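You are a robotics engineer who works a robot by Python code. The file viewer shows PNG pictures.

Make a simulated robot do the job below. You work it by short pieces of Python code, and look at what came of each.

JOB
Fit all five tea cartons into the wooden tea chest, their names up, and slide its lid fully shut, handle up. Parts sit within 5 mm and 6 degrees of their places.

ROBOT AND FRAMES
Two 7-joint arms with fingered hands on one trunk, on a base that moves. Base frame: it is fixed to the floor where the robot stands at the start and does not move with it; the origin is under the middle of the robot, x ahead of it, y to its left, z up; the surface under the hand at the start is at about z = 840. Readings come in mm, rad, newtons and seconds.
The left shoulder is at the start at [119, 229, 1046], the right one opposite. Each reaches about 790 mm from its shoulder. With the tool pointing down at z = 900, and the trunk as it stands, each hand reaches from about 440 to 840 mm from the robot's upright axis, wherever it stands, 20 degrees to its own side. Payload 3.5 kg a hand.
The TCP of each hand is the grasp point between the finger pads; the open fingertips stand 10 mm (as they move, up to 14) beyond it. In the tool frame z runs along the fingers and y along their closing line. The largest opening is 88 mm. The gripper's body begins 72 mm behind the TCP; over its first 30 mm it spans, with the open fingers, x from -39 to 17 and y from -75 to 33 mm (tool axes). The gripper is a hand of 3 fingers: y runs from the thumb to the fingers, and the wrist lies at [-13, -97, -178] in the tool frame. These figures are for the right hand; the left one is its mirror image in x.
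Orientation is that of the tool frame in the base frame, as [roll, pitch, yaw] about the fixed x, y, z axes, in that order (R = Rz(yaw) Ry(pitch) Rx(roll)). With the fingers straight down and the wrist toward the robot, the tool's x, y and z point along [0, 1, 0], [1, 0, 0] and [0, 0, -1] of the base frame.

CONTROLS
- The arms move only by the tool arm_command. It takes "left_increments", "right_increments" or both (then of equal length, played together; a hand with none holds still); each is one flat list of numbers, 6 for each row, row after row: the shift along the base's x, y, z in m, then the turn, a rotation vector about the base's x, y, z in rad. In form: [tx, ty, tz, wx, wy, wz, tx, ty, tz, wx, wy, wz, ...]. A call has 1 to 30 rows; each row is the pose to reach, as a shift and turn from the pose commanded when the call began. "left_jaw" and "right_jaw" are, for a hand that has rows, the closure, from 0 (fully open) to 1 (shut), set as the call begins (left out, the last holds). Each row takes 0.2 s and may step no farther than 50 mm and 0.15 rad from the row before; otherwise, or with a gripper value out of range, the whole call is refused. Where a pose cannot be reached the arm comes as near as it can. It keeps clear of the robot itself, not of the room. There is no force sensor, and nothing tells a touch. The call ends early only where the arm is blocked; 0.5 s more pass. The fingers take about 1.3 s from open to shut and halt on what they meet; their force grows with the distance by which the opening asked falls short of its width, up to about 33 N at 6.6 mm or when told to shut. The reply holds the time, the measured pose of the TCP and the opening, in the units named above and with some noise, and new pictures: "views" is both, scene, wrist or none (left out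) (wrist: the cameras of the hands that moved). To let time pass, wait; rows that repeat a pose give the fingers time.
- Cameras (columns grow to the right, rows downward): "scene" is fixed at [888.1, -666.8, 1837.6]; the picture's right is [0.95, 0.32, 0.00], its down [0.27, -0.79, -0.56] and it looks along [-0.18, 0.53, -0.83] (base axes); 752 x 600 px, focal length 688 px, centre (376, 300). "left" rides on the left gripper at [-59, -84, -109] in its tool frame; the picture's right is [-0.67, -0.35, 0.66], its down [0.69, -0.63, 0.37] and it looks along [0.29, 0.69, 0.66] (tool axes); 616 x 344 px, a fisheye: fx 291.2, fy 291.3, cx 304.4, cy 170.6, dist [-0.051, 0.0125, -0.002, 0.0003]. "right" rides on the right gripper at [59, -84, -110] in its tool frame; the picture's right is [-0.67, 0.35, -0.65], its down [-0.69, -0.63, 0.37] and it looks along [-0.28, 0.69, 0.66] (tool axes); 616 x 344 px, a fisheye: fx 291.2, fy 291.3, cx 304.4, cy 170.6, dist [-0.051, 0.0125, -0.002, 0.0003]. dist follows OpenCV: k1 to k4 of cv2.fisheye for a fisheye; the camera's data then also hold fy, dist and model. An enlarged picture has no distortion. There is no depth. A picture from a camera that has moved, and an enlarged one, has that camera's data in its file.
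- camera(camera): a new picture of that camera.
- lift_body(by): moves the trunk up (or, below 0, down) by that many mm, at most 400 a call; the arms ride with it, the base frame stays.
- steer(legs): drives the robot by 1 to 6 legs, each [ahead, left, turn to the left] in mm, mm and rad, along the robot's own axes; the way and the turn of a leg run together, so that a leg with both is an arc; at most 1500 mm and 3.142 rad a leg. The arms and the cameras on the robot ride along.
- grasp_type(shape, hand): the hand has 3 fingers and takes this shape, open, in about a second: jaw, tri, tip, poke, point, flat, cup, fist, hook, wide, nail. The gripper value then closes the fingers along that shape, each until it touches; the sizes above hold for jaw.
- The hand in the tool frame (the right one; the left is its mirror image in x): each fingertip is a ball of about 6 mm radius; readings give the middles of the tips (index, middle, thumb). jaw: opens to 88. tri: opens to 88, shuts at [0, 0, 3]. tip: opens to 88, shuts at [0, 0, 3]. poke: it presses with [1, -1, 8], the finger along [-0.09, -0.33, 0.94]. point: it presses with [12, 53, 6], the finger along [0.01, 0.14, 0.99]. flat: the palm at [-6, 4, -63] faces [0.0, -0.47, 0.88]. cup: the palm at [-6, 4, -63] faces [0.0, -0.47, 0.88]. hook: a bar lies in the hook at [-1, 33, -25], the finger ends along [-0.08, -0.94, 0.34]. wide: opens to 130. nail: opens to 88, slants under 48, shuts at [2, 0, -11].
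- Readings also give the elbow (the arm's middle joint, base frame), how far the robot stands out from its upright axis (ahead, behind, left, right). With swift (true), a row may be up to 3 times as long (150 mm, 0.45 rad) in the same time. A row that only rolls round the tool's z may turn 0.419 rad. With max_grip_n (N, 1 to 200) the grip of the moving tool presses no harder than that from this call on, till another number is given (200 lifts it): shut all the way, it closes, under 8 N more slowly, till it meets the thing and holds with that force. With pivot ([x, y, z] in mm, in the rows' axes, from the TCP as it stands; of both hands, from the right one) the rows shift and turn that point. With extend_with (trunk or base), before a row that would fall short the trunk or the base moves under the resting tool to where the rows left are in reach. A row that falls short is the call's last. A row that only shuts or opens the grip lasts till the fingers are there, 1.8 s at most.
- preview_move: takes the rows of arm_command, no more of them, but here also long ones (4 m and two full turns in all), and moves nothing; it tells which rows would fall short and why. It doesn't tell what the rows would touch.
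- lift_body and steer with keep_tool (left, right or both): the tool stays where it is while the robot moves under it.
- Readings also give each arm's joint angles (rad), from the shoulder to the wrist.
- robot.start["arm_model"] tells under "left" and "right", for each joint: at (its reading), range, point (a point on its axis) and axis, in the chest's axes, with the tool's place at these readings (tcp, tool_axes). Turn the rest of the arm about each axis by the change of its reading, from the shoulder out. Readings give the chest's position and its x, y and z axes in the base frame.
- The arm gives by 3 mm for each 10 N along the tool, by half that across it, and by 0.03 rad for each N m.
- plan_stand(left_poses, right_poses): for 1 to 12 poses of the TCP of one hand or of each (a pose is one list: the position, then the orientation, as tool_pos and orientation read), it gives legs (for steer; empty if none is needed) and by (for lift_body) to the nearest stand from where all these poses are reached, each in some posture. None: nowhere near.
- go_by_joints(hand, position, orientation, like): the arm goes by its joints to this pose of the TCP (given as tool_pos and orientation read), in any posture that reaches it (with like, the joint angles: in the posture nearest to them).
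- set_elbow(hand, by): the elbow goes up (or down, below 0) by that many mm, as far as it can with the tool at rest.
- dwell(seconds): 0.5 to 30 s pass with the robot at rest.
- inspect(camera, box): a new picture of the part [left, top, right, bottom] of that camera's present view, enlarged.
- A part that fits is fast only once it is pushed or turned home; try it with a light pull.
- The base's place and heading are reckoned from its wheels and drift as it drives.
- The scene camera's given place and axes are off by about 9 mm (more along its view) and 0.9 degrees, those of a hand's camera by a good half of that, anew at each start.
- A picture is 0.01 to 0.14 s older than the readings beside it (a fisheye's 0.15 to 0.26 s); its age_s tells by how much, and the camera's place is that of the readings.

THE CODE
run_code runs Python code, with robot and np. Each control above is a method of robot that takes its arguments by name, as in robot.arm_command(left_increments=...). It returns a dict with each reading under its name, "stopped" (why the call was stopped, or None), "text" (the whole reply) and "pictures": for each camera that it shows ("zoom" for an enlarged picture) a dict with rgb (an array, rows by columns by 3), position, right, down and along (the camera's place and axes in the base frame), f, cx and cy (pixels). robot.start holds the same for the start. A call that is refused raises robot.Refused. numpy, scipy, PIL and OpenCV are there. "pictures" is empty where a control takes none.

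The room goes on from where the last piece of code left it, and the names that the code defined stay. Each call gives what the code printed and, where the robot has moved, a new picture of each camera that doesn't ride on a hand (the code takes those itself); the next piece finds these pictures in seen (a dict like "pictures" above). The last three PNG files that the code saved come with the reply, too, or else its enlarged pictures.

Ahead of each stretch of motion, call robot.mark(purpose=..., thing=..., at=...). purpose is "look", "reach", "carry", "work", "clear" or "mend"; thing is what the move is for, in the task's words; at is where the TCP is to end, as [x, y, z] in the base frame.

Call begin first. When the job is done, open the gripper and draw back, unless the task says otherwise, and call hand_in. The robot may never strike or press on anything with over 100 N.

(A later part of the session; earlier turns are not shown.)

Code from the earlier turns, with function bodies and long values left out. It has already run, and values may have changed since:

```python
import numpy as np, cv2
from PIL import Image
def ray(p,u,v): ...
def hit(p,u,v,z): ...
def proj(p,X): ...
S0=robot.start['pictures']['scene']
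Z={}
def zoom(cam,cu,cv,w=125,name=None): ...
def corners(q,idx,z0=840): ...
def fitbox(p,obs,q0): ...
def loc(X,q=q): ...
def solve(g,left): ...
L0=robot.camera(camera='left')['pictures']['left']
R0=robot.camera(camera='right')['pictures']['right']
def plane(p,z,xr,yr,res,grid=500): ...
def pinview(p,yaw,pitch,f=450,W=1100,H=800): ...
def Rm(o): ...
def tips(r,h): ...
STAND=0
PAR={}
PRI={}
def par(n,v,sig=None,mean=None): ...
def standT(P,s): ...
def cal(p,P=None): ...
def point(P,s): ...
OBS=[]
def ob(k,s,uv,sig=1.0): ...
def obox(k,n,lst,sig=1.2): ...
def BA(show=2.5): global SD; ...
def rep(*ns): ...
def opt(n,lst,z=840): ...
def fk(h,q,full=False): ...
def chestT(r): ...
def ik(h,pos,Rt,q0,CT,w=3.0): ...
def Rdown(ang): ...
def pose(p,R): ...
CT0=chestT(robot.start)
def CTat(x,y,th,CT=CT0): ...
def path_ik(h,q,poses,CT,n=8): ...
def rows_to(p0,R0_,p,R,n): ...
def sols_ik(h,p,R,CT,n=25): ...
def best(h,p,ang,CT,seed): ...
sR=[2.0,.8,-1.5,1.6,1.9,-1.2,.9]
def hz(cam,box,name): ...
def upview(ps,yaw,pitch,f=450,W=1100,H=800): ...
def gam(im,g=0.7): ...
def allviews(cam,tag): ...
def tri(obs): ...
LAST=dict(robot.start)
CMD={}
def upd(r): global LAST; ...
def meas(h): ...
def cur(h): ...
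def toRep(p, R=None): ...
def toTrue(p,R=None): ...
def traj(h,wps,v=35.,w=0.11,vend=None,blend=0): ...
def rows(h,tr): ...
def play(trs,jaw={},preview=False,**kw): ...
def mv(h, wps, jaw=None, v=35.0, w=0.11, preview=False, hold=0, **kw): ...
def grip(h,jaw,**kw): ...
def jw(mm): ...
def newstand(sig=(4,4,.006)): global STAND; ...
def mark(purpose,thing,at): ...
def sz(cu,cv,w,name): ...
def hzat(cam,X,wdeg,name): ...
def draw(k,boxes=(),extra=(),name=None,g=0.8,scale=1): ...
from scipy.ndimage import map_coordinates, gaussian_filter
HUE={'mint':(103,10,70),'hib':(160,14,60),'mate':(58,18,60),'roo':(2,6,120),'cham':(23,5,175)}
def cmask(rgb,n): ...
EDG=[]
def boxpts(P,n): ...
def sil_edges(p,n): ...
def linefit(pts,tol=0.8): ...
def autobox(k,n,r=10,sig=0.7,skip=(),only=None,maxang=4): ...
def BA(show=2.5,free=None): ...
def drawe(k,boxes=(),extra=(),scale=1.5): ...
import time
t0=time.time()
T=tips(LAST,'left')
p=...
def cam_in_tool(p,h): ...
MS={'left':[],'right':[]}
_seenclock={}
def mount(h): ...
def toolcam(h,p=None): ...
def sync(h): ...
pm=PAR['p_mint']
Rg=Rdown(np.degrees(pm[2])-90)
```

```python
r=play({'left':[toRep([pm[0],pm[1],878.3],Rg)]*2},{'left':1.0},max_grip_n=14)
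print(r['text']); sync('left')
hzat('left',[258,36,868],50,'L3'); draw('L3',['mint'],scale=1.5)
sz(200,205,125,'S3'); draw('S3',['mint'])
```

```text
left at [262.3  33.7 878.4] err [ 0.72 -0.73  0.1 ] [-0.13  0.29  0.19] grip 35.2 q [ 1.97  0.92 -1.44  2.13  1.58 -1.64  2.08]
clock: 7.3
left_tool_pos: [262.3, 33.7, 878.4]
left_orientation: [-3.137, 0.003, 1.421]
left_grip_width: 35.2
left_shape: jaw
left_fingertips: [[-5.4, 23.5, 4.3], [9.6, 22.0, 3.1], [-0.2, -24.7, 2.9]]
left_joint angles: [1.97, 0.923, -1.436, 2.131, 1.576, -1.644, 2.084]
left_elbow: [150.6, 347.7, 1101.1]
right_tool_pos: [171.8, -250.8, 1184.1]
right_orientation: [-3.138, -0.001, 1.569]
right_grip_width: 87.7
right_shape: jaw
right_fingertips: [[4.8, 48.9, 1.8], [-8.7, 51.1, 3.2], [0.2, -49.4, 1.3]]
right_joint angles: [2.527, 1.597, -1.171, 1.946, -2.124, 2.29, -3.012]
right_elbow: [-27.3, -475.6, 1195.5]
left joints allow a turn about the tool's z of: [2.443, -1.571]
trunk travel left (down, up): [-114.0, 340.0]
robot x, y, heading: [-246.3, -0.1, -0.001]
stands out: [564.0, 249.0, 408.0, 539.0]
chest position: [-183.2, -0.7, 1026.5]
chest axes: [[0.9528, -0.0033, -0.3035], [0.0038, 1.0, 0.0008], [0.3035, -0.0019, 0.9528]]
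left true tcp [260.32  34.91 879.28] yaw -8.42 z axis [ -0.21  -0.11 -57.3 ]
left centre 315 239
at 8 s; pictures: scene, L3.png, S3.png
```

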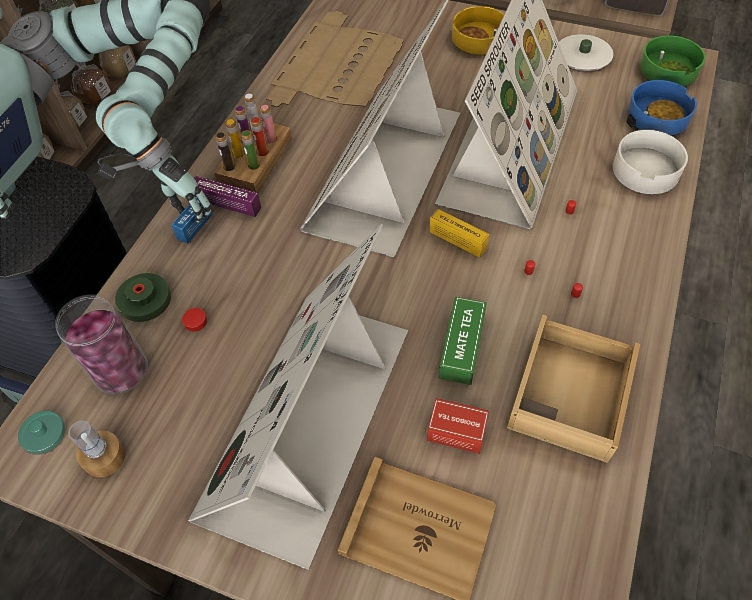

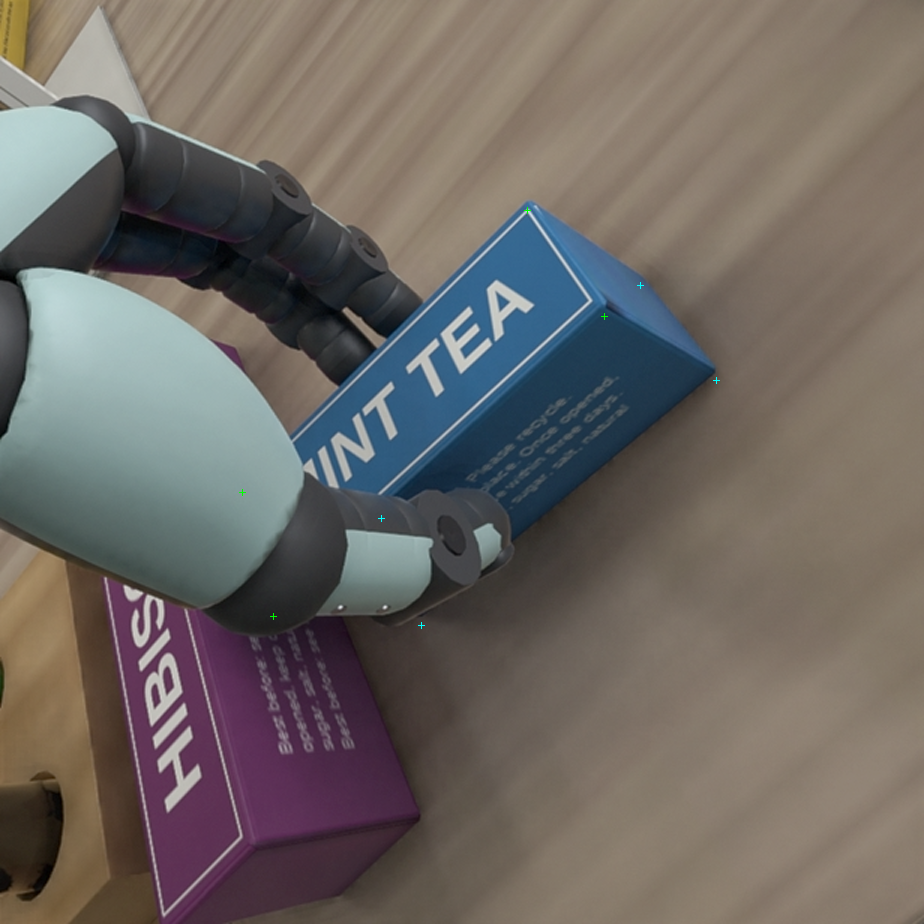

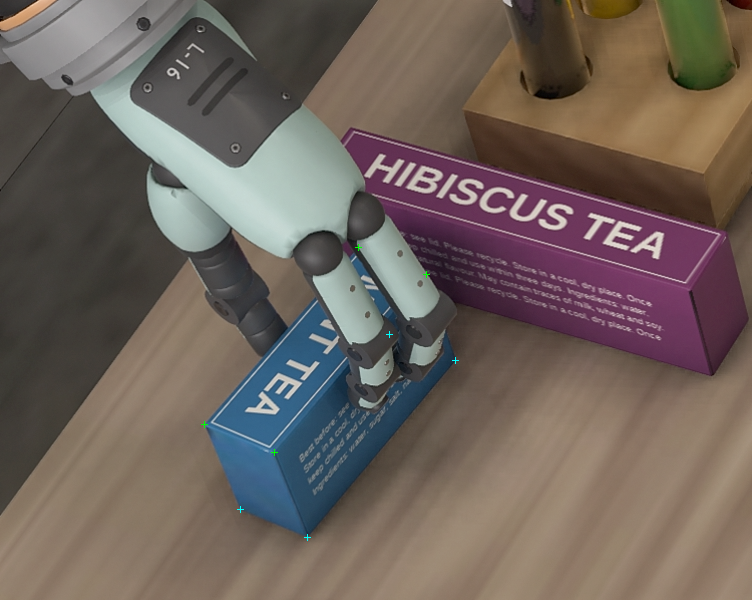

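```python
CMD['left']=toRep([pm[0]+.5,pm[1]-.5,878.8],Rg)
mark('carry','mint tea carton',[190,300,1070])
r=mv('left',[([pm[0],pm[1],940],Rg)],v=22)
print(LAST['left_fingertips']); sync('left')
hzat('left',[258,36,930],50,'L4'); draw('L4',[],scale=1.5)
```

```text
left at [261.5  33.9 939.9] err [-0.08 -0.53 -0.1 ] [-0.13  0.29  0.19] grip 20.1 q [ 2.1   0.96 -1.38  2.09  1.76 -1.68  2.02]
[[-5.4, 13.8, 3.7], [8.7, 14.5, 3.2], [0.0, -18.7, 1.9]]
left true tcp [257.93  35.59 940.29] yaw -8.45 z axis [ -0.32  -0.13 -57.3 ]
left centre 312 235
at 9 s; pictures: scene, L4.png
```

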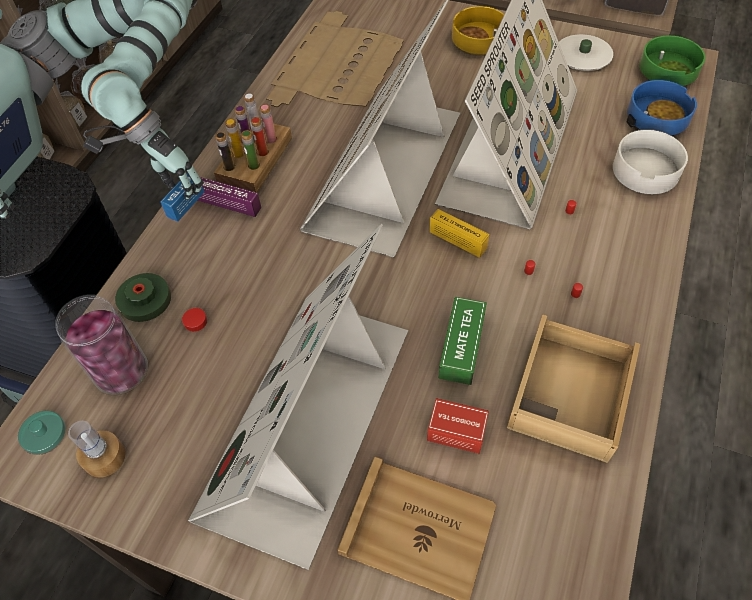

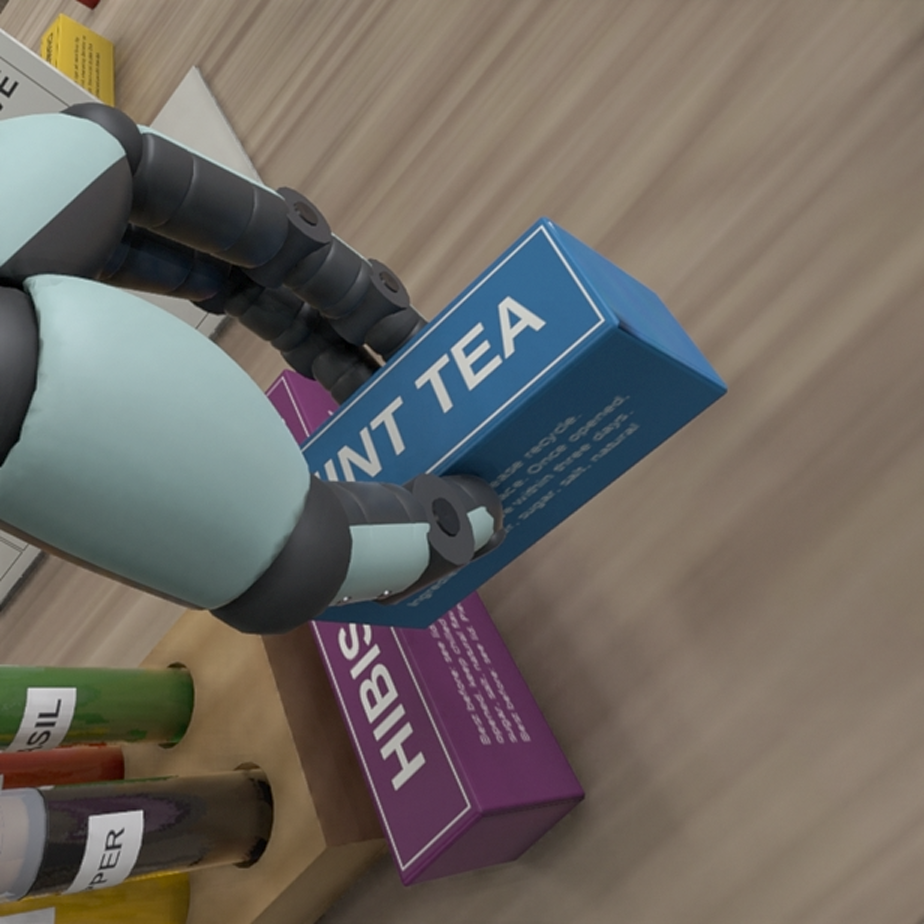

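```python
CMD['left']=toRep([pm[0],pm[1],940],Rg)
wp=[([250,60,1040],Rdown(-6)),([235,180,1075],Rdown(-3)),([225,370,1075],Rdown(0))]
mv('left',wp,preview=True)
mv('left',wp)
ph=PAR['p_hib']; Rh=Rdown(np.degrees(ph[2])+90)
CT=chestT(LAST)
for z in (1040,950,875):
    q,e=ik('right',*toRep([ph[0],ph[1],z],Rh),np.array([2.1,.6,-1.5,1.4,2.3,-1.,-.2]),CT,w=1.0); print(z,q,e,(fk('right',q,True)[2]@CT[0].T+CT[1])[3])
# what a straight joint path would sweep
q1,e=ik('right',*toRep([ph[0]-20,ph[1]-20,1050],Rh),np.array([2.2,.7,-1.4,1.4,2.2,-1.1,-.2]),CT,w=1.0); q0=np.array(LAST['right_joint angles']); print(q1)
for s in np.linspace(0,1,11):
    p,R,pts=fk('right',q0+(q1-q0)*s,True); print(round(s,1),CT[0]@p+CT[1],(pts@CT[0].T+CT[1])[5])
```

```text
13 rows: every row is in reach
left fingertips at the last pose, as now bent (base frame): [[243.0, 363.0, 1071.0], [244.0, 377.0, 1071.0], [210.0, 368.0, 1072.0]]
left at [ 227.7  369.2 1074.5] err [-1.57  0.81 -0.5 ] [-0.23  0.32 -0.07] grip 19.9 q [ 2.09  1.95 -1.2   2.    2.26 -1.72  1.11]
1040 [ 2.26  0.57 -1.4   1.15  2.63 -1.34 -0.1 ] 0.008016898250588001 [ 148.57 -226.01 1164.25]
950 [ 2.13  0.59 -1.46  1.31  2.46 -1.11 -0.15] 0.0028831054771452434 [ 163.09 -240.68 1124.97]
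875 [ 2.01  0.56 -1.51  1.36  2.32 -0.96 -0.19] 0.0005067628564240844 [ 171.89 -243.07 1087.35]
[ 2.25  0.67 -1.36  1.3   2.6  -1.34 -0.02]
0.0 [ 167.09 -249.76 1187.09] [  69.82 -262.08 1364.7 ]
0.1 [ 159.02 -163.22 1188.01] [  97.8  -242.2  1364.58]
0.2 [ 133.69  -77.39 1217.77] [ 125.31 -220.6  1361.24]
0.3 [ 116.44  -11.55 1281.6 ] [ 151.96 -197.46 1354.67]
0.4 [ 137.52   25.45 1359.34] [ 177.33 -172.98 1344.9 ]
0.5 [ 207.14   39.13 1411.74] [ 201.05 -147.36 1332.03]
0.6 [ 302.77   43.6  1404.12] [ 222.75 -120.82 1316.19]
0.7 [ 380.46   51.19 1330.26] [ 242.1   -93.58 1297.59]
0.8 [ 402.31   65.16 1218.11] [ 258.81  -65.88 1276.46]
0.9 [ 359.68   80.02 1112.83] [ 272.61  -37.92 1253.09]
1.0 [ 275.97   87.54 1050.  ] [ 283.28   -9.93 1227.79]
at 12 s; pictures: scene
```

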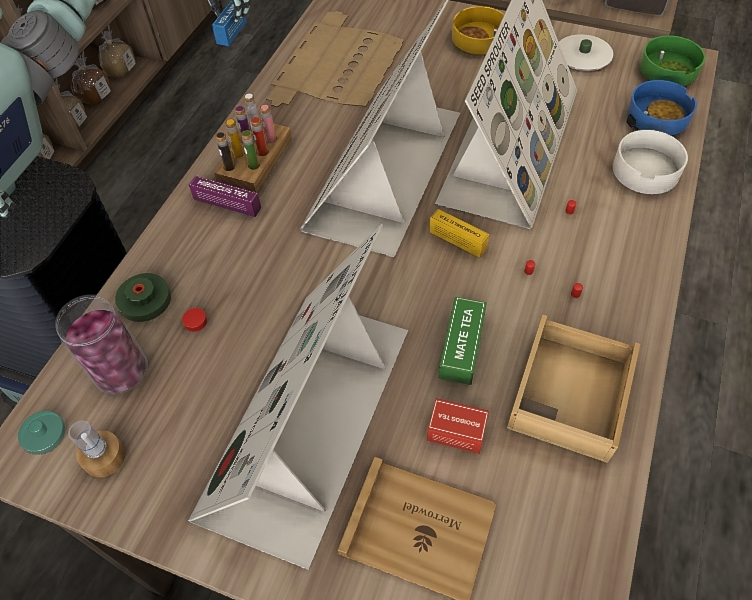

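```python
mark('reach','hibiscus tea carton',[ph[0],ph[1],876])
p,R=toRep([ph[0]-10,ph[1]-15,1050],Rh)
try:
    r=upd(robot.go_by_joints(hand='right',position=[float(x) for x in p],orientation=pose(p,R)[3:],like=[float(x) for x in q1])); print(r['text']); CMD['right']=(p,R)
except robot.Refused as e: print('refused',e)
```

```text
clock: 17.7
left_tool_pos: [228.0, 369.2, 1074.2]
left_orientation: [-3.136, 0.004, 1.566]
left_grip_width: 19.2
left_shape: jaw
left_fingertips: [[-5.8, 14.4, 3.6], [8.7, 14.5, 3.2], [0.0, -18.7, 1.9]]
left_joint angles: [2.086, 1.948, -1.203, 2.007, 2.251, -1.705, 1.114]
left_elbow: [-94.4, 518.2, 1132.9]
right_tool_pos: [287.4, 91.6, 1050.9]
right_orientation: [-3.141, -0.002, 3.088]
right_grip_width: 87.8
right_shape: jaw
right_fingertips: [[4.8, 48.9, 1.8], [-8.7, 51.1, 3.2], [0.2, -49.4, 1.3]]
right_joint angles: [2.197, 0.63, -1.258, 1.253, 2.536, -1.412, 0.021]
right_elbow: [152.9, -247.0, 1158.7]
trunk travel left (down, up): [-114.0, 340.0]
robot x, y, heading: [-246.3, -0.1, -0.001]
stands out: [596.0, 249.0, 591.0, 311.0]
chest position: [-183.7, 0.5, 1028.0]
chest axes: [[0.9539, -0.004, -0.3], [0.0038, 1.0, -0.0015], [0.3, 0.0003, 0.9539]]
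at 18 s; pictures: scene
```

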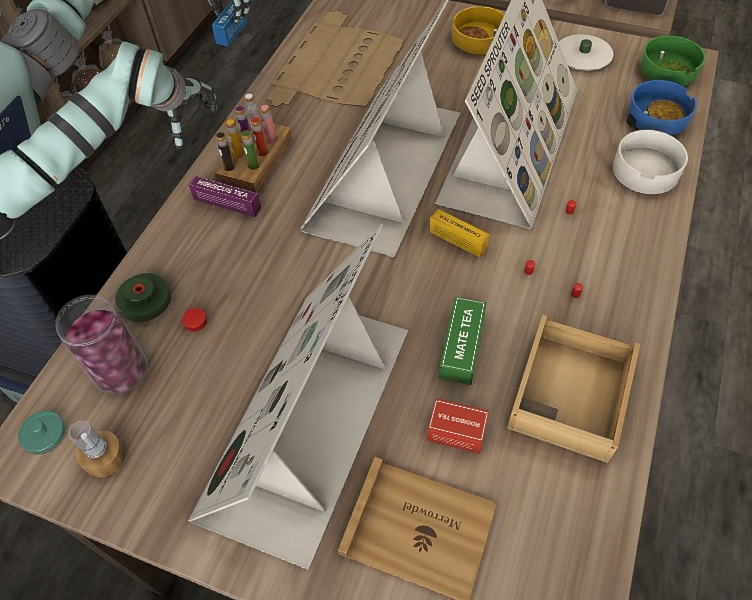

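```python
def hzat(cam,X,wdeg,name):
    p0=robot.camera(camera=cam)['pictures'][cam]; p0['cam']=cam; p0['stand']=STAND
    if _seenclock.get(cam)!=LAST['clock']: MS[cam].append(cam_in_tool(p0,cam)); _seenclock[cam]=LAST['clock']
    u,v=proj(cal(p0),X)[0]; d=np.radians(wdeg)*291/2
    b=[max(0,u-d),max(0,v-d),min(616,u+d),min(344,v+d)]
    print(cam,'centre',round(u),round(v))
    p=hz(cam,b,name); p['pose']='e_%s_%d'%(cam,int(LAST['clock']*10))
    if p['pose'] not in PAR: par(p['pose'],np.zeros(6),[.7,.7,.7,.003,.003,.003])
    return p
for n in PRI:
    if n.startswith('e_'): PRI[n]=(np.zeros(6),np.array([.7,.7,.7,.003,.003,.003]))
hzat('right',[350,110,860],60,'R1'); draw('R1',['hib'],extra=[PAR['k2bot'],PAR['k2base'],PAR['peg1'],PAR['peg2']]+[toTrue(t)[0] for t in tips(LAST,'right')],scale=1.5)
A1=allviews('right','R1x'); v6=upview(A1,1.57,0.45,f=400); Image.fromarray(gam(v6['rgb'])).save('v6.png')
A2=allviews('left','L5x'); v7=upview(A2,1.2,0.6,f=400); Image.fromarray(gam(v7['rgb'])).save('v7.png')
```

```text
right centre 234 281
at 18 s; pictures: R1.png, v6.png, v7.png
```

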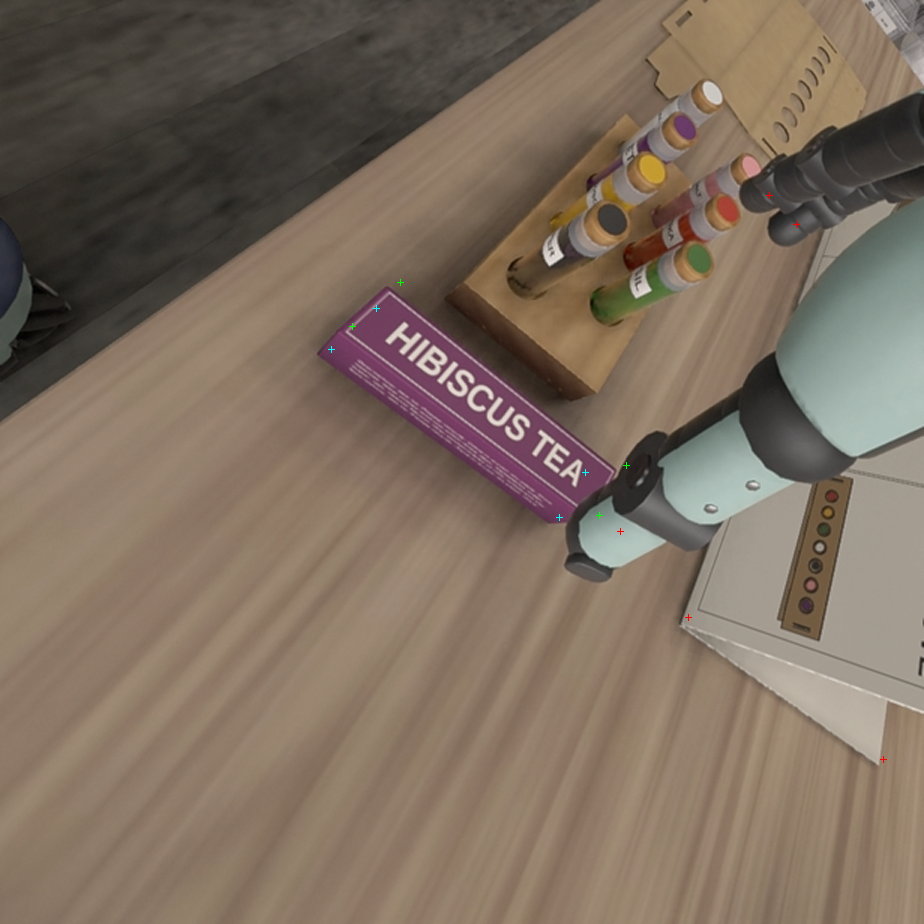

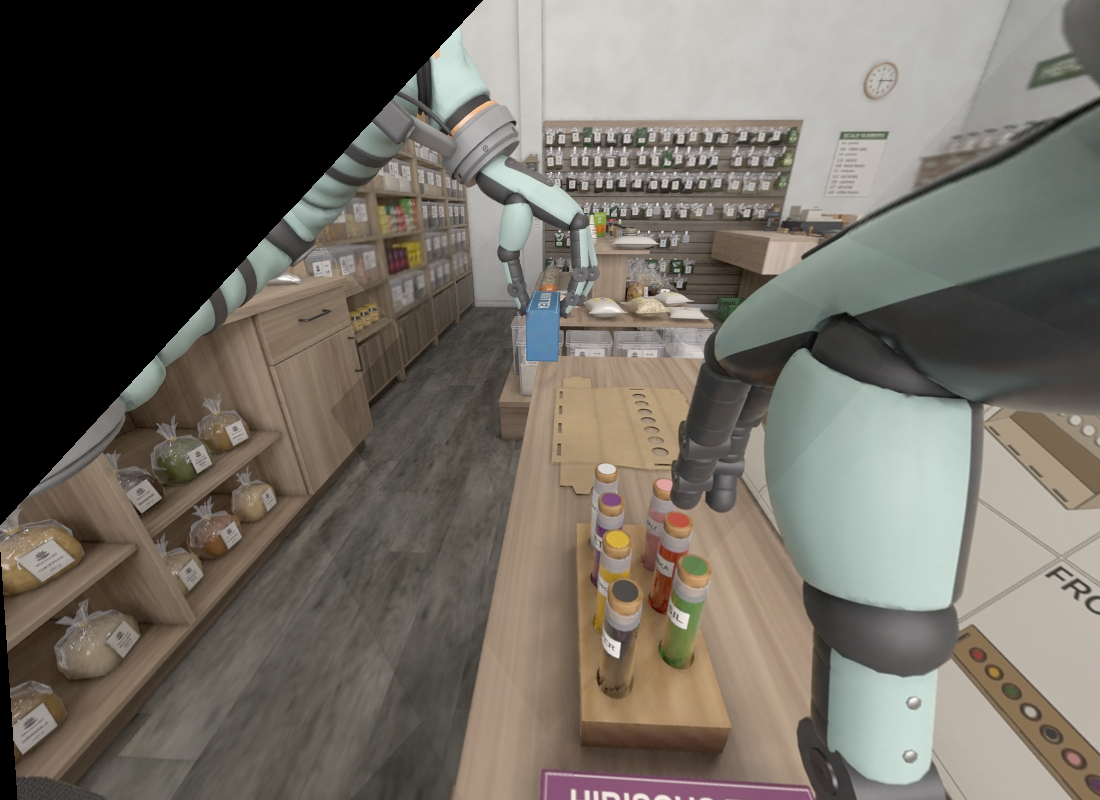

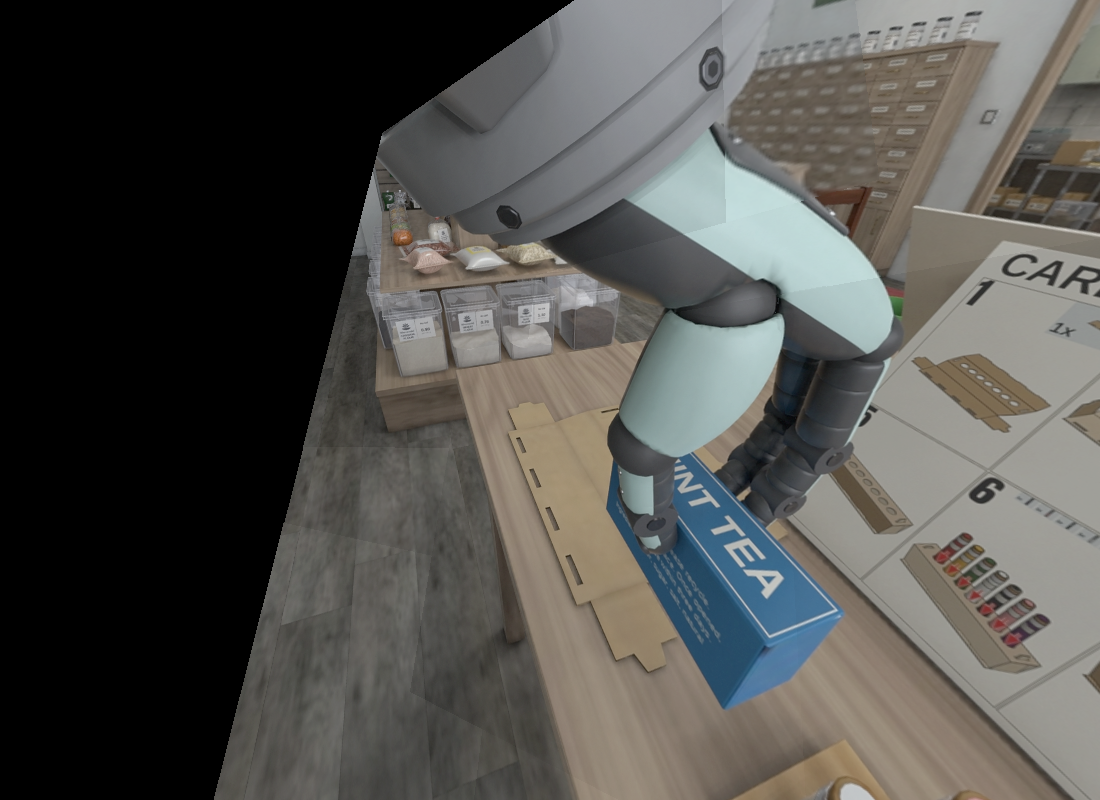

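```python
s_=lambda u,v,s=1.5:((u+.5)/s-.5,(v+.5)/s-.5)
autobox('R1','hib',r=12)
opt('k2bot',[('R1',s_(681,626),1.5)]); opt('k2base',[('R1',s_(879,765),1.5)])
opt('tubeK',[('tipsleft',(173,441)),('R1',s_(607,217.5))],955); opt('tubeG',[('tipsleft',(326,432)),('R1',s_(697,258))],955)
opt('tubeY',[('tipsleft',(231,359)),('R1',s_(651,169))],955); opt('tubeP',[('tipsleft',(287,282)),('R1',s_(684,127))],955)
T=tips(LAST,'right')
for t,uv in zip(T,[s_(760,194),s_(790,226),s_(600,545)]): ob('R1',('fix',t,STAND),uv,6)
BA(); rep('c_scene','c_left','c_right','zt','Hc','s1','p_hib','d_hib'); print(PAR['tubeK'],PAR['tubeG'])
ph=PAR['p_hib']; Rh=Rdown(np.degrees(ph[2])+90)
wp=[([ph[0],ph[1]-4,990],Rh),([ph[0],ph[1],915],Rh)]
mv('right',wp,preview=True)
```

```text
rms 0.47 n 177
c_scene [ 3.79 -0.96 -8.66  0.69 -1.22  1.22] +- [2.76 1.85 3.45 0.09 0.12 0.15]
c_left [ 5.68 -4.73 -2.61 -0.35  0.15  0.43] +- [0.79 0.96 0.88 0.15 0.11 0.14]
c_right [ 0.2   5.72 10.56 -0.31  0.15 -1.01] +- [1.18 1.01 1.11 0.16 0.15 0.14]
zt [841.28] +- [1.07]
Hc [41.01] +- [0.23]
s1 [-2.77  0.12  0.13] +- [0.94 1.55 0.13]
p_hib [292.57 107.59  -2.77] +- [0.94 1.07 0.2 ]
d_hib [137.73  25.98] +- [0.45 0.2 ]
[269.96 178.83 951.18] [316.29 195.03 953.02]
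5 rows: every row is in reach
right fingertips at the last pose, as now bent (base frame): [[293.0, 155.0, 913.0], [307.0, 156.0, 912.0], [293.0, 56.0, 914.0]]
at 18 s; pictures: scene
```

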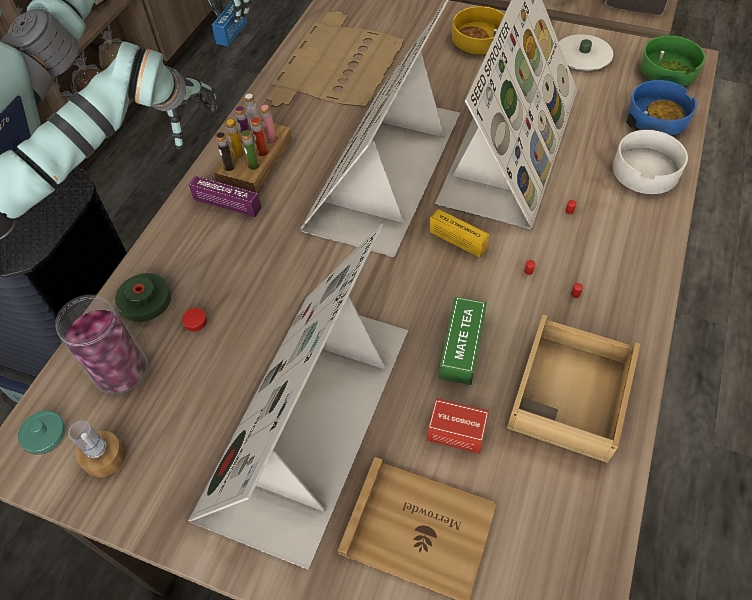

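```python
mv('right',[([ph[0],ph[1]-5,990],Rh),([ph[0],ph[1],908],Rh)],jaw=jw(44),v=28)
print(LAST['right_fingertips'],LAST['right_elbow'])
hzat('right',[280,107,872],62,'R2'); autobox('R2','hib',r=12); drawe('R2',['hib'],extra=[toTrue(t)[0] for t in tips(LAST,'right')])
sz(215,185,125,'S4'); draw('S4',['hib'],extra=[toTrue(t)[0] for t in tips(LAST,'right')])
```

```text
right at [295.2 107.  906.6] err [-0.38  0.79 -1.4 ] [-0.03  0.12 -0.11] grip 44.2 q [ 1.99  0.58 -1.36  1.38  2.27 -1.11 -0.07]
[[5.3, 26.9, 3.3], [-9.1, 27.9, 3.5], [-0.2, -29.2, 2.8]] [172.0, -248.5, 1090.7]
right centre 238 217
at 19 s; pictures: scene, R2.png, S4.png
```

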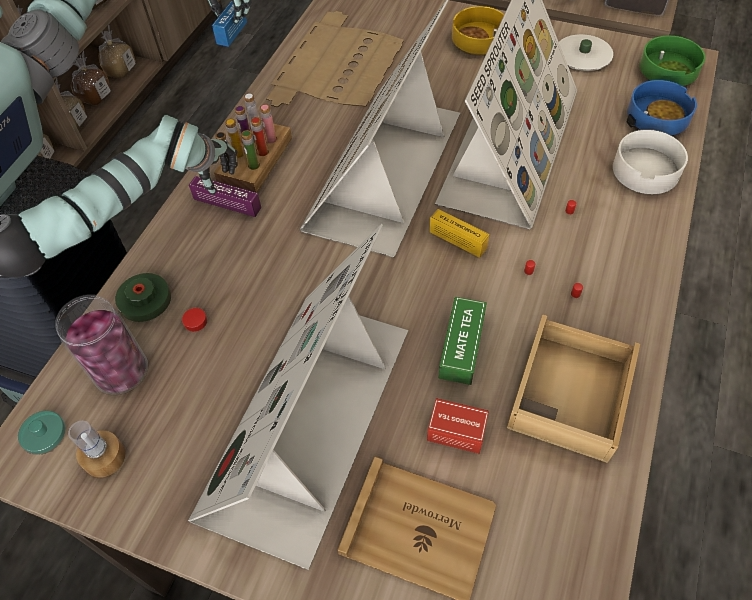

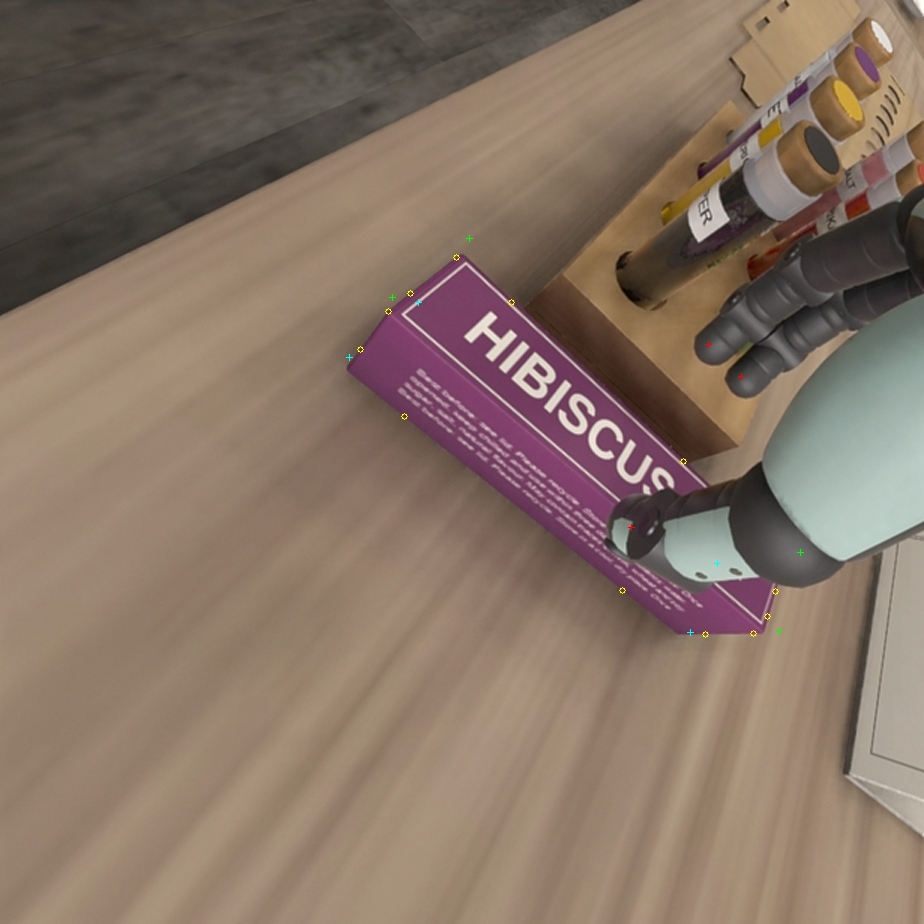

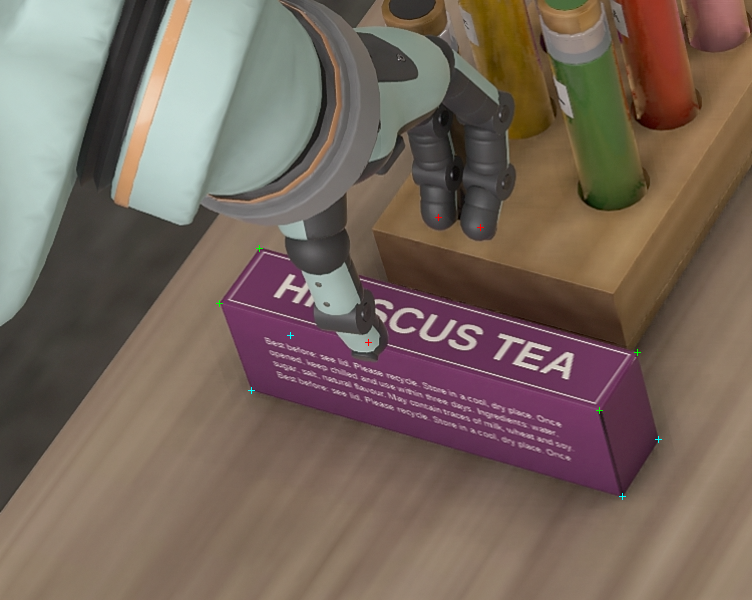

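```python
T=tips(LAST,'right')
for t,uv in zip(T,[s_(712,347),s_(744,379),s_(630,527)]): ob('R2',('fix',t,STAND),uv,4)
for t,uv in zip(T,[(438,212),(479,222),(368,338)]): ob('S4',('fix',t,STAND),uv,3)
opt('k2bot',[('R2',s_(845,773),1.5)]); opt('tubeK',[('R2',s_(821,150),1.5)]); opt('tubeY',[('R2',s_(848,100),1.5)]); opt('tubeP',[('R2',s_(867,66),1.5)])
BA(); rep('c_scene','c_left','c_right','zt','Hc','s1','p_hib','d_hib')
ph=PAR['p_hib']; Rh=Rdown(np.degrees(ph[2])+90)
cm=CMD['right']; print(toTrue(*cm)[0]); sync('right'); CMD['right']=((cm[0]+CMD['right'][0]+meas('right')[0])/3,cm[1])
```

```text
rms 0.57 n 193
c_scene [  4.86  -1.43 -12.19   0.6   -1.24   1.25] +- [2.64 1.8  2.89 0.09 0.12 0.14]
c_left [ 6.03 -3.94 -2.47 -0.31  0.2   0.38] +- [0.73 0.9  0.79 0.14 0.11 0.13]
c_right [ 0.7   4.34  8.02 -0.48  0.35 -1.23] +- [0.86 0.77 0.84 0.15 0.13 0.13]
zt [839.21] +- [0.73]
Hc [41.22] +- [0.21]
s1 [-3.44  0.48  0.16] +- [0.84 1.5  0.12]
p_hib [291.88 107.87  -2.73] +- [0.87 0.96 0.19]
d_hib [138.19  26.02] +- [0.37 0.18]
[291.84 108.23 908.  ]
right true tcp [292.43 108.06 907.65] yaw 87.07 z axis [ -0.18  -0.08 -57.3 ]
at 19 s; pictures: none, as the robot has not moved
```

```python
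mv('right',[([ph[0],ph[1],874.5],Rh)],v=20)
r=grip('right',1.0,max_grip_n=14); print(LAST['right_fingertips'])
hzat('right',[280,107,865],62,'R3'); draw('R3',['hib'],scale=1.5)
```

```text
right at [295.7 106.7 874.9] err [0.08 0.85 0.4 ] [-0.03  0.12 -0.18] grip 44.1 q [ 1.93  0.57 -1.38  1.4   2.2  -1.06 -0.09]
right at [295.9 106.7 874.7] err [0.28 0.85 0.2 ] [-0.03  0.12 -0.18] grip 23.3 q [ 1.93  0.57 -1.38  1.4   2.2  -1.06 -0.09]
[[5.1, 15.4, 3.1], [-8.9, 16.7, 3.0], [-0.9, -18.1, 2.0]]
right centre 262 207
at 22 s; pictures: scene, R3.png
```

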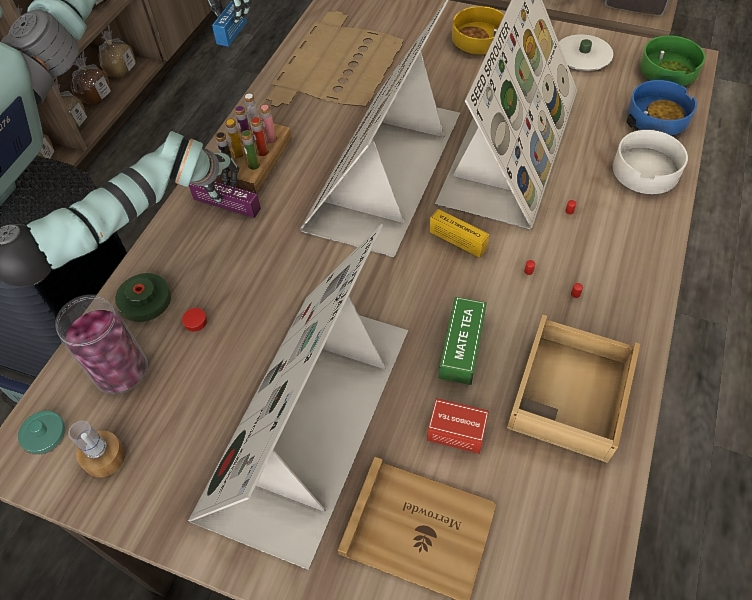

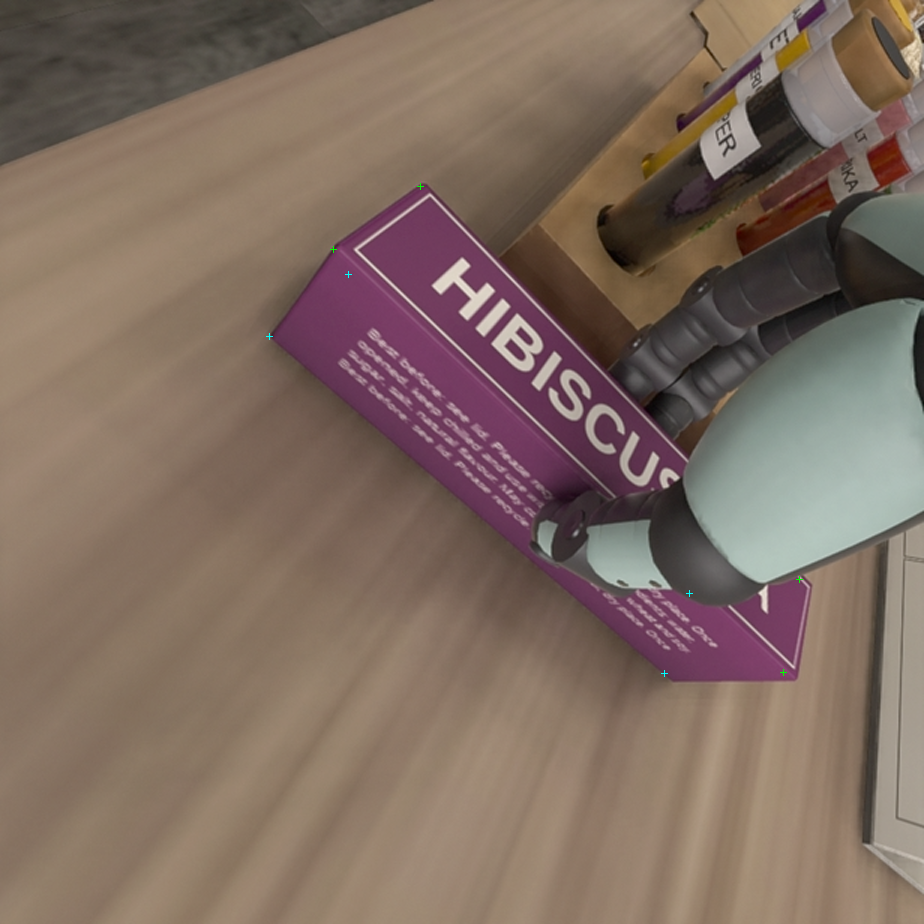

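```python
mark('carry','hibiscus tea carton',[1005,-55,880])
wp=[([ph[0],ph[1]-2,930],Rh),([ph[0]-10,ph[1]-30,1020],Rh),([235,-90,1060],Rdown(90))]
mv('right',wp,v=[22,35,35])
print(LAST['right_fingertips'],LAST['stands out'])
tasks=[('right','hib put',[1004,-60,880],266.5),('right','mate get',[815,-70,872],184.5),('right','mate put',[1030,-122,880],176.5),('right','roo get',[845,-222,872],182.7),('right','roo put',[960,-118,890],266.5),
('left','mint put',[976,-62,890],86.5),('left','cham get',[751,153,872],72.8),('left','cham put',[1000,-134,890],176.5),('left','lid get',[740,-380,852],176.5),('left','lid in',[1018,165,905],86.5),('left','lid end',[1007,-20,905],86.5)]
t0=time.time()
for bx,by,th in ((1440,-100,165),(1440,-130,155),(1420,-80,155),(1430,-50,160),(1420,-150,145),(1420,0,150),(1470,-100,177)):
    CT=CTat(bx,by,np.radians(th)); print(bx,by,th,[(n,round(best(h,p,a,CT,sR)[0],2)) for h,n,p,a in tasks])
print(time.time()-t0)
```

```text
right at [ 237.9  -91.9 1061.2] err [-0.28 -0.05  1.2 ] [-0.03  0.11  0.07] grip 22.0 q [ 2.1   1.22 -1.2   1.72  2.75 -1.53 -0.07]
[[5.1, 15.4, 3.1], [-9.9, 17.3, 2.3], [-0.9, -18.1, 2.0]] [554.0, 249.0, 590.0, 475.0]
1440 -100 165 [('hib put', np.float64(0.68)), ('mate get', np.float64(0.75)), ('mate put', np.float64(0.49)), ('roo get', np.float64(0.26)), ('roo put', np.float64(0.81)), ('mint put', np.float64(0.39)), ('cham get', -1), ('cham put', -1), ('lid get', np.float64(0.84)), ('lid in', np.float64(0.9)), ('lid end', np.float64(0.36))]
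1440 -130 155 [('hib put', np.float64(0.74)), ('mate get', np.float64(0.53)), ('mate put', np.float64(0.61)), ('roo get', -1), ('roo put', np.float64(0.65)), ('mint put', np.float64(0.27)), ('cham get', -1), ('cham put', -1), ('lid get', np.float64(0.63)), ('lid in', np.float64(0.8)), ('lid end', np.float64(0.25))]
1420 -80 155 [('hib put', np.float64(0.76)), ('mate get', np.float64(0.44)), ('mate put', np.float64(0.53)), ('roo get', -1), ('roo put', np.float64(0.61)), ('mint put', np.float64(0.12)), ('cham get', np.float64(0.44)), ('cham put', -1), ('lid get', np.float64(0.5)), ('lid in', np.float64(0.56)), ('lid end', np.float64(0.09))]
1430 -50 160 [('hib put', np.float64(0.8)), ('mate get', np.float64(0.46)), ('mate put', np.float64(0.52)), ('roo get', -1), ('roo put', np.float64(0.64)), ('mint put', np.float64(0.2)), ('cham get', -1), ('cham put', -1), ('lid get', np.float64(0.64)), ('lid in', np.float64(0.58)), ('lid end', np.float64(0.15))]
1420 -150 145 [('hib put', np.float64(0.68)), ('mate get', np.float64(0.33)), ('mate put', np.float64(0.57)), ('roo get', -1), ('roo put', np.float64(0.5)), ('mint put', np.float64(0.08)), ('cham get', np.float64(0.51)), ('cham put', -1), ('lid get', np.float64(0.32)), ('lid in', np.float64(0.62)), ('lid end', np.float64(0.08))]
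1420 0 150 [('hib put', np.float64(0.5)), ('mate get', -1), ('mate put', np.float64(0.22)), ('roo get', -1), ('roo put', np.float64(0.22)), ('mint put', np.float64(0.08)), ('cham get', np.float64(0.57)), ('cham put', -1), ('lid get', np.float64(0.32)), ('lid in', np.float64(0.21)), ('lid end', np.float64(0.02))]
1470 -100 177 [('hib put', np.float64(0.56)), ('mate get', np.float64(1.03)), ('mate put', np.float64(0.42)), ('roo get', np.float64(0.59)), ('roo put', np.float64(0.81)), ('mint put', np.float64(0.74)), ('cham get', -1), ('cham put', np.float64(0.23)), ('lid get', np.float64(1.22)), ('lid in', np.float64(0.61)), ('lid end', np.float64(0.71))]
52.90628790855408
at 25 s; pictures: scene
```

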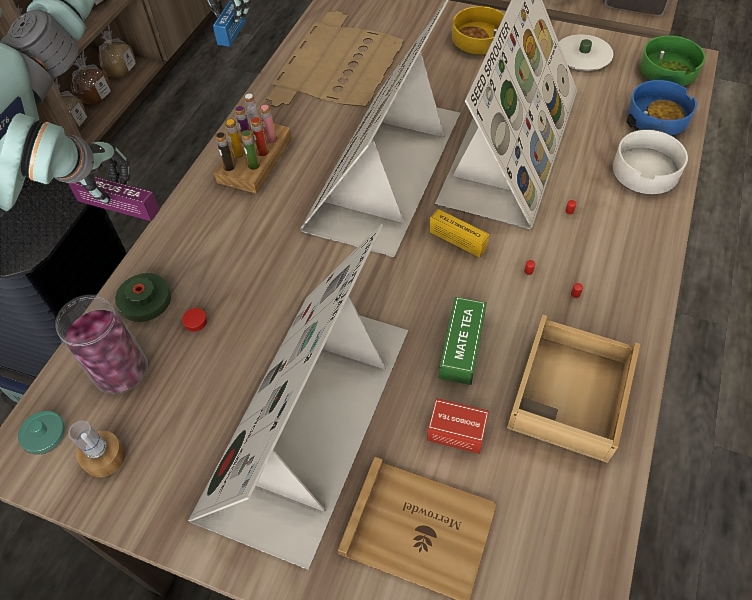

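```python
r=upd(robot.steer(legs=[[0,1050,0],[0,707,-np.pi/2]])); print(r['text']); newstand((15,15,.02))
A1=allviews('right','R4x'); v6=upview(A1,0,0.55,f=380); Image.fromarray(gam(v6['rgb'])).save('v6.png')
A2=allviews('left','L6x'); v7=upview(A2,-0.7,0.6,f=380); Image.fromarray(gam(v7['rgb'])).save('v7.png')
```

```text
clock: 34.2
left_tool_pos: [560.0, 995.1, 1074.1]
left_orientation: [3.141, 0.003, -0.031]
left_grip_width: 19.3
left_shape: jaw
left_fingertips: [[-2.0, 14.1, 1.9], [9.1, 15.1, 2.7], [1.0, -18.9, 1.2]]
left_joint angles: [2.086, 1.953, -1.201, 2.012, 2.248, -1.696, 1.11]
left_elbow: [719.2, 1316.1, 1135.1]
right_tool_pos: [99.5, 998.0, 1060.0]
right_orientation: [-3.141, -0.006, 1.542]
right_grip_width: 21.0
right_shape: jaw
right_fingertips: [[5.0, 15.3, 3.2], [-8.6, 16.4, 3.2], [-0.9, -18.1, 2.0]]
right_joint angles: [2.096, 1.216, -1.197, 1.723, 2.752, -1.529, -0.072]
right_elbow: [-218.2, 1156.2, 1150.1]
trunk travel left (down, up): [-115.0, 339.0]
robot x, y, heading: [207.9, 1483.4, -1.598]
stands out: [554.0, 250.0, 590.0, 476.0]
chest position: [203.4, 1417.0, 1027.3]
chest axes: [[-0.0304, -0.953, -0.3016], [0.9995, -0.0319, 0.0], [-0.0096, -0.3014, 0.9534]]
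cut short: leg 2
at 34 s; pictures: scene, v6.png, v7.png
```

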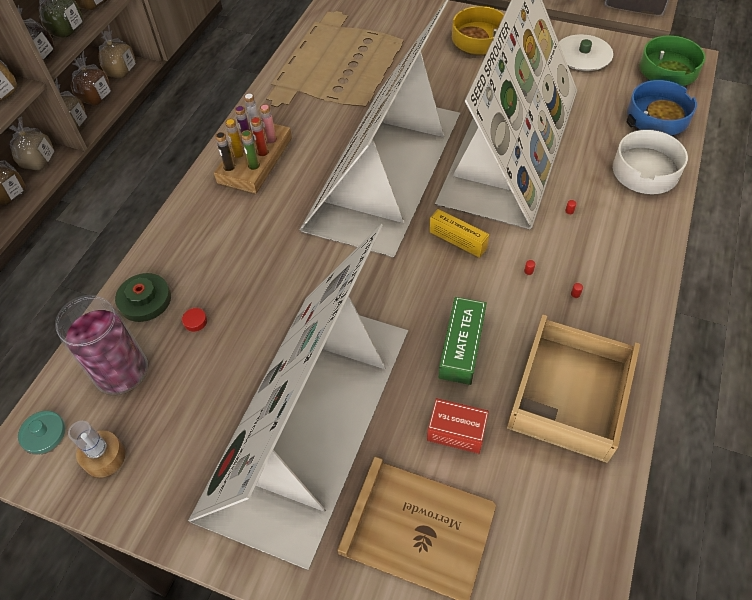

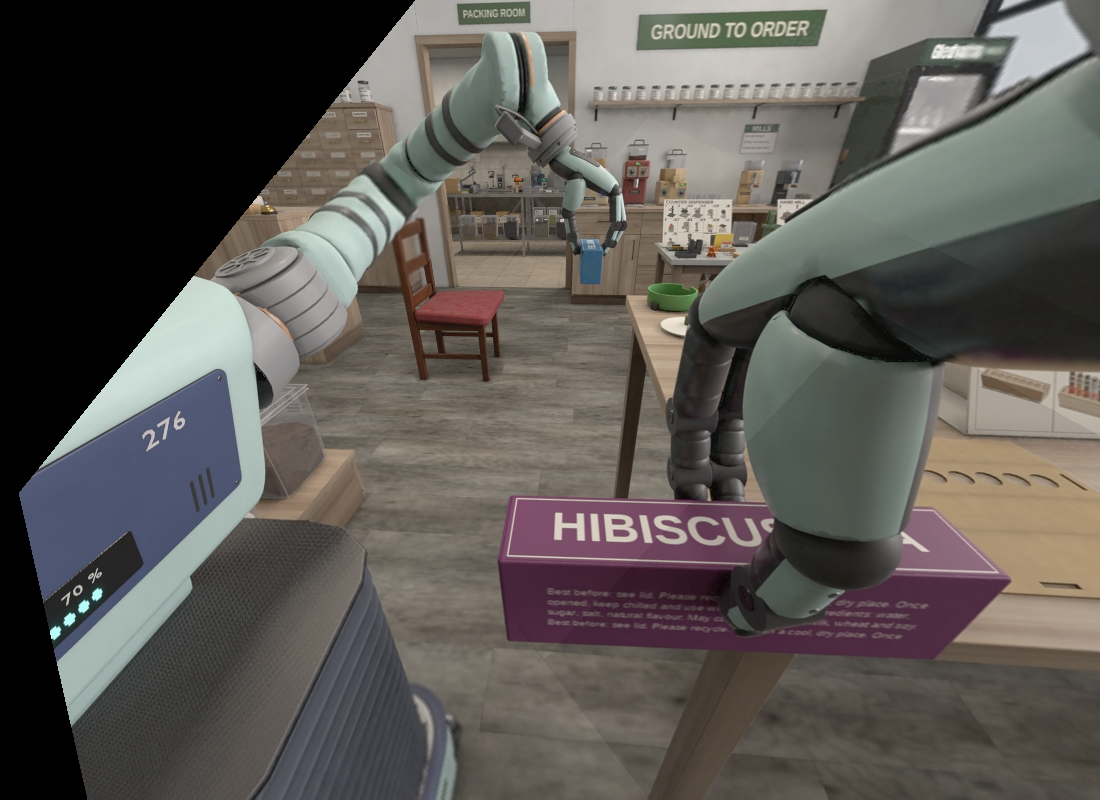

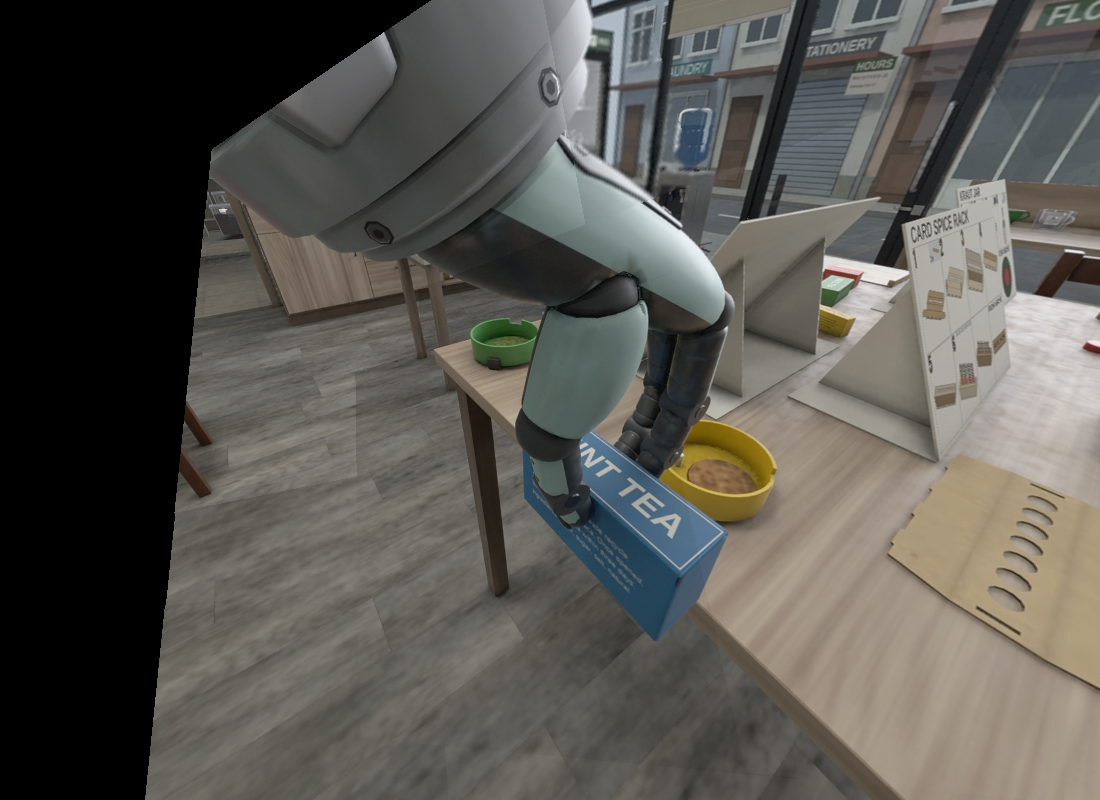

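```python
print(r['stopped'])
print('chair feet',hit(v6,423,379,0),hit(v6,487,380,0),hit(v6,497,356,0),hit(v7,205,494,0))
print('island',hit(v6,366,494,0))
print('table corner',hit(v7,435,350,840),hit(v6,627,297,840),'leg',hit(v7,500,596,0))
print('far table legs',hit(v7,422,359,0),hit(v7,449,391,0))
print('card2 corner',hit(v7,938,462,841),hit(v7,788,396,841), 'scene', hit(cal(S0),458,110,841))
```

```text
None
chair feet [2174.57 1872.36    0.  ] [2161.08 1457.72    0.  ] [2524.42 1436.74    0.  ] [2199.09 1472.71    0.  ]
island [1163.59 1822.62    0.  ]
table corner [1156.96  820.61  840.  ] [1124.15  827.2   840.  ] leg [1080.1   792.32    0.  ]
far table legs [2718.6   303.22    0.  ] [2256.    351.18    0.  ]
card2 corner [442.58 468.1  841.  ] [633.67 456.87 841.  ] scene [659.99 502.64 841.  ]
at 34 s; pictures: none, as the robot has not moved
```

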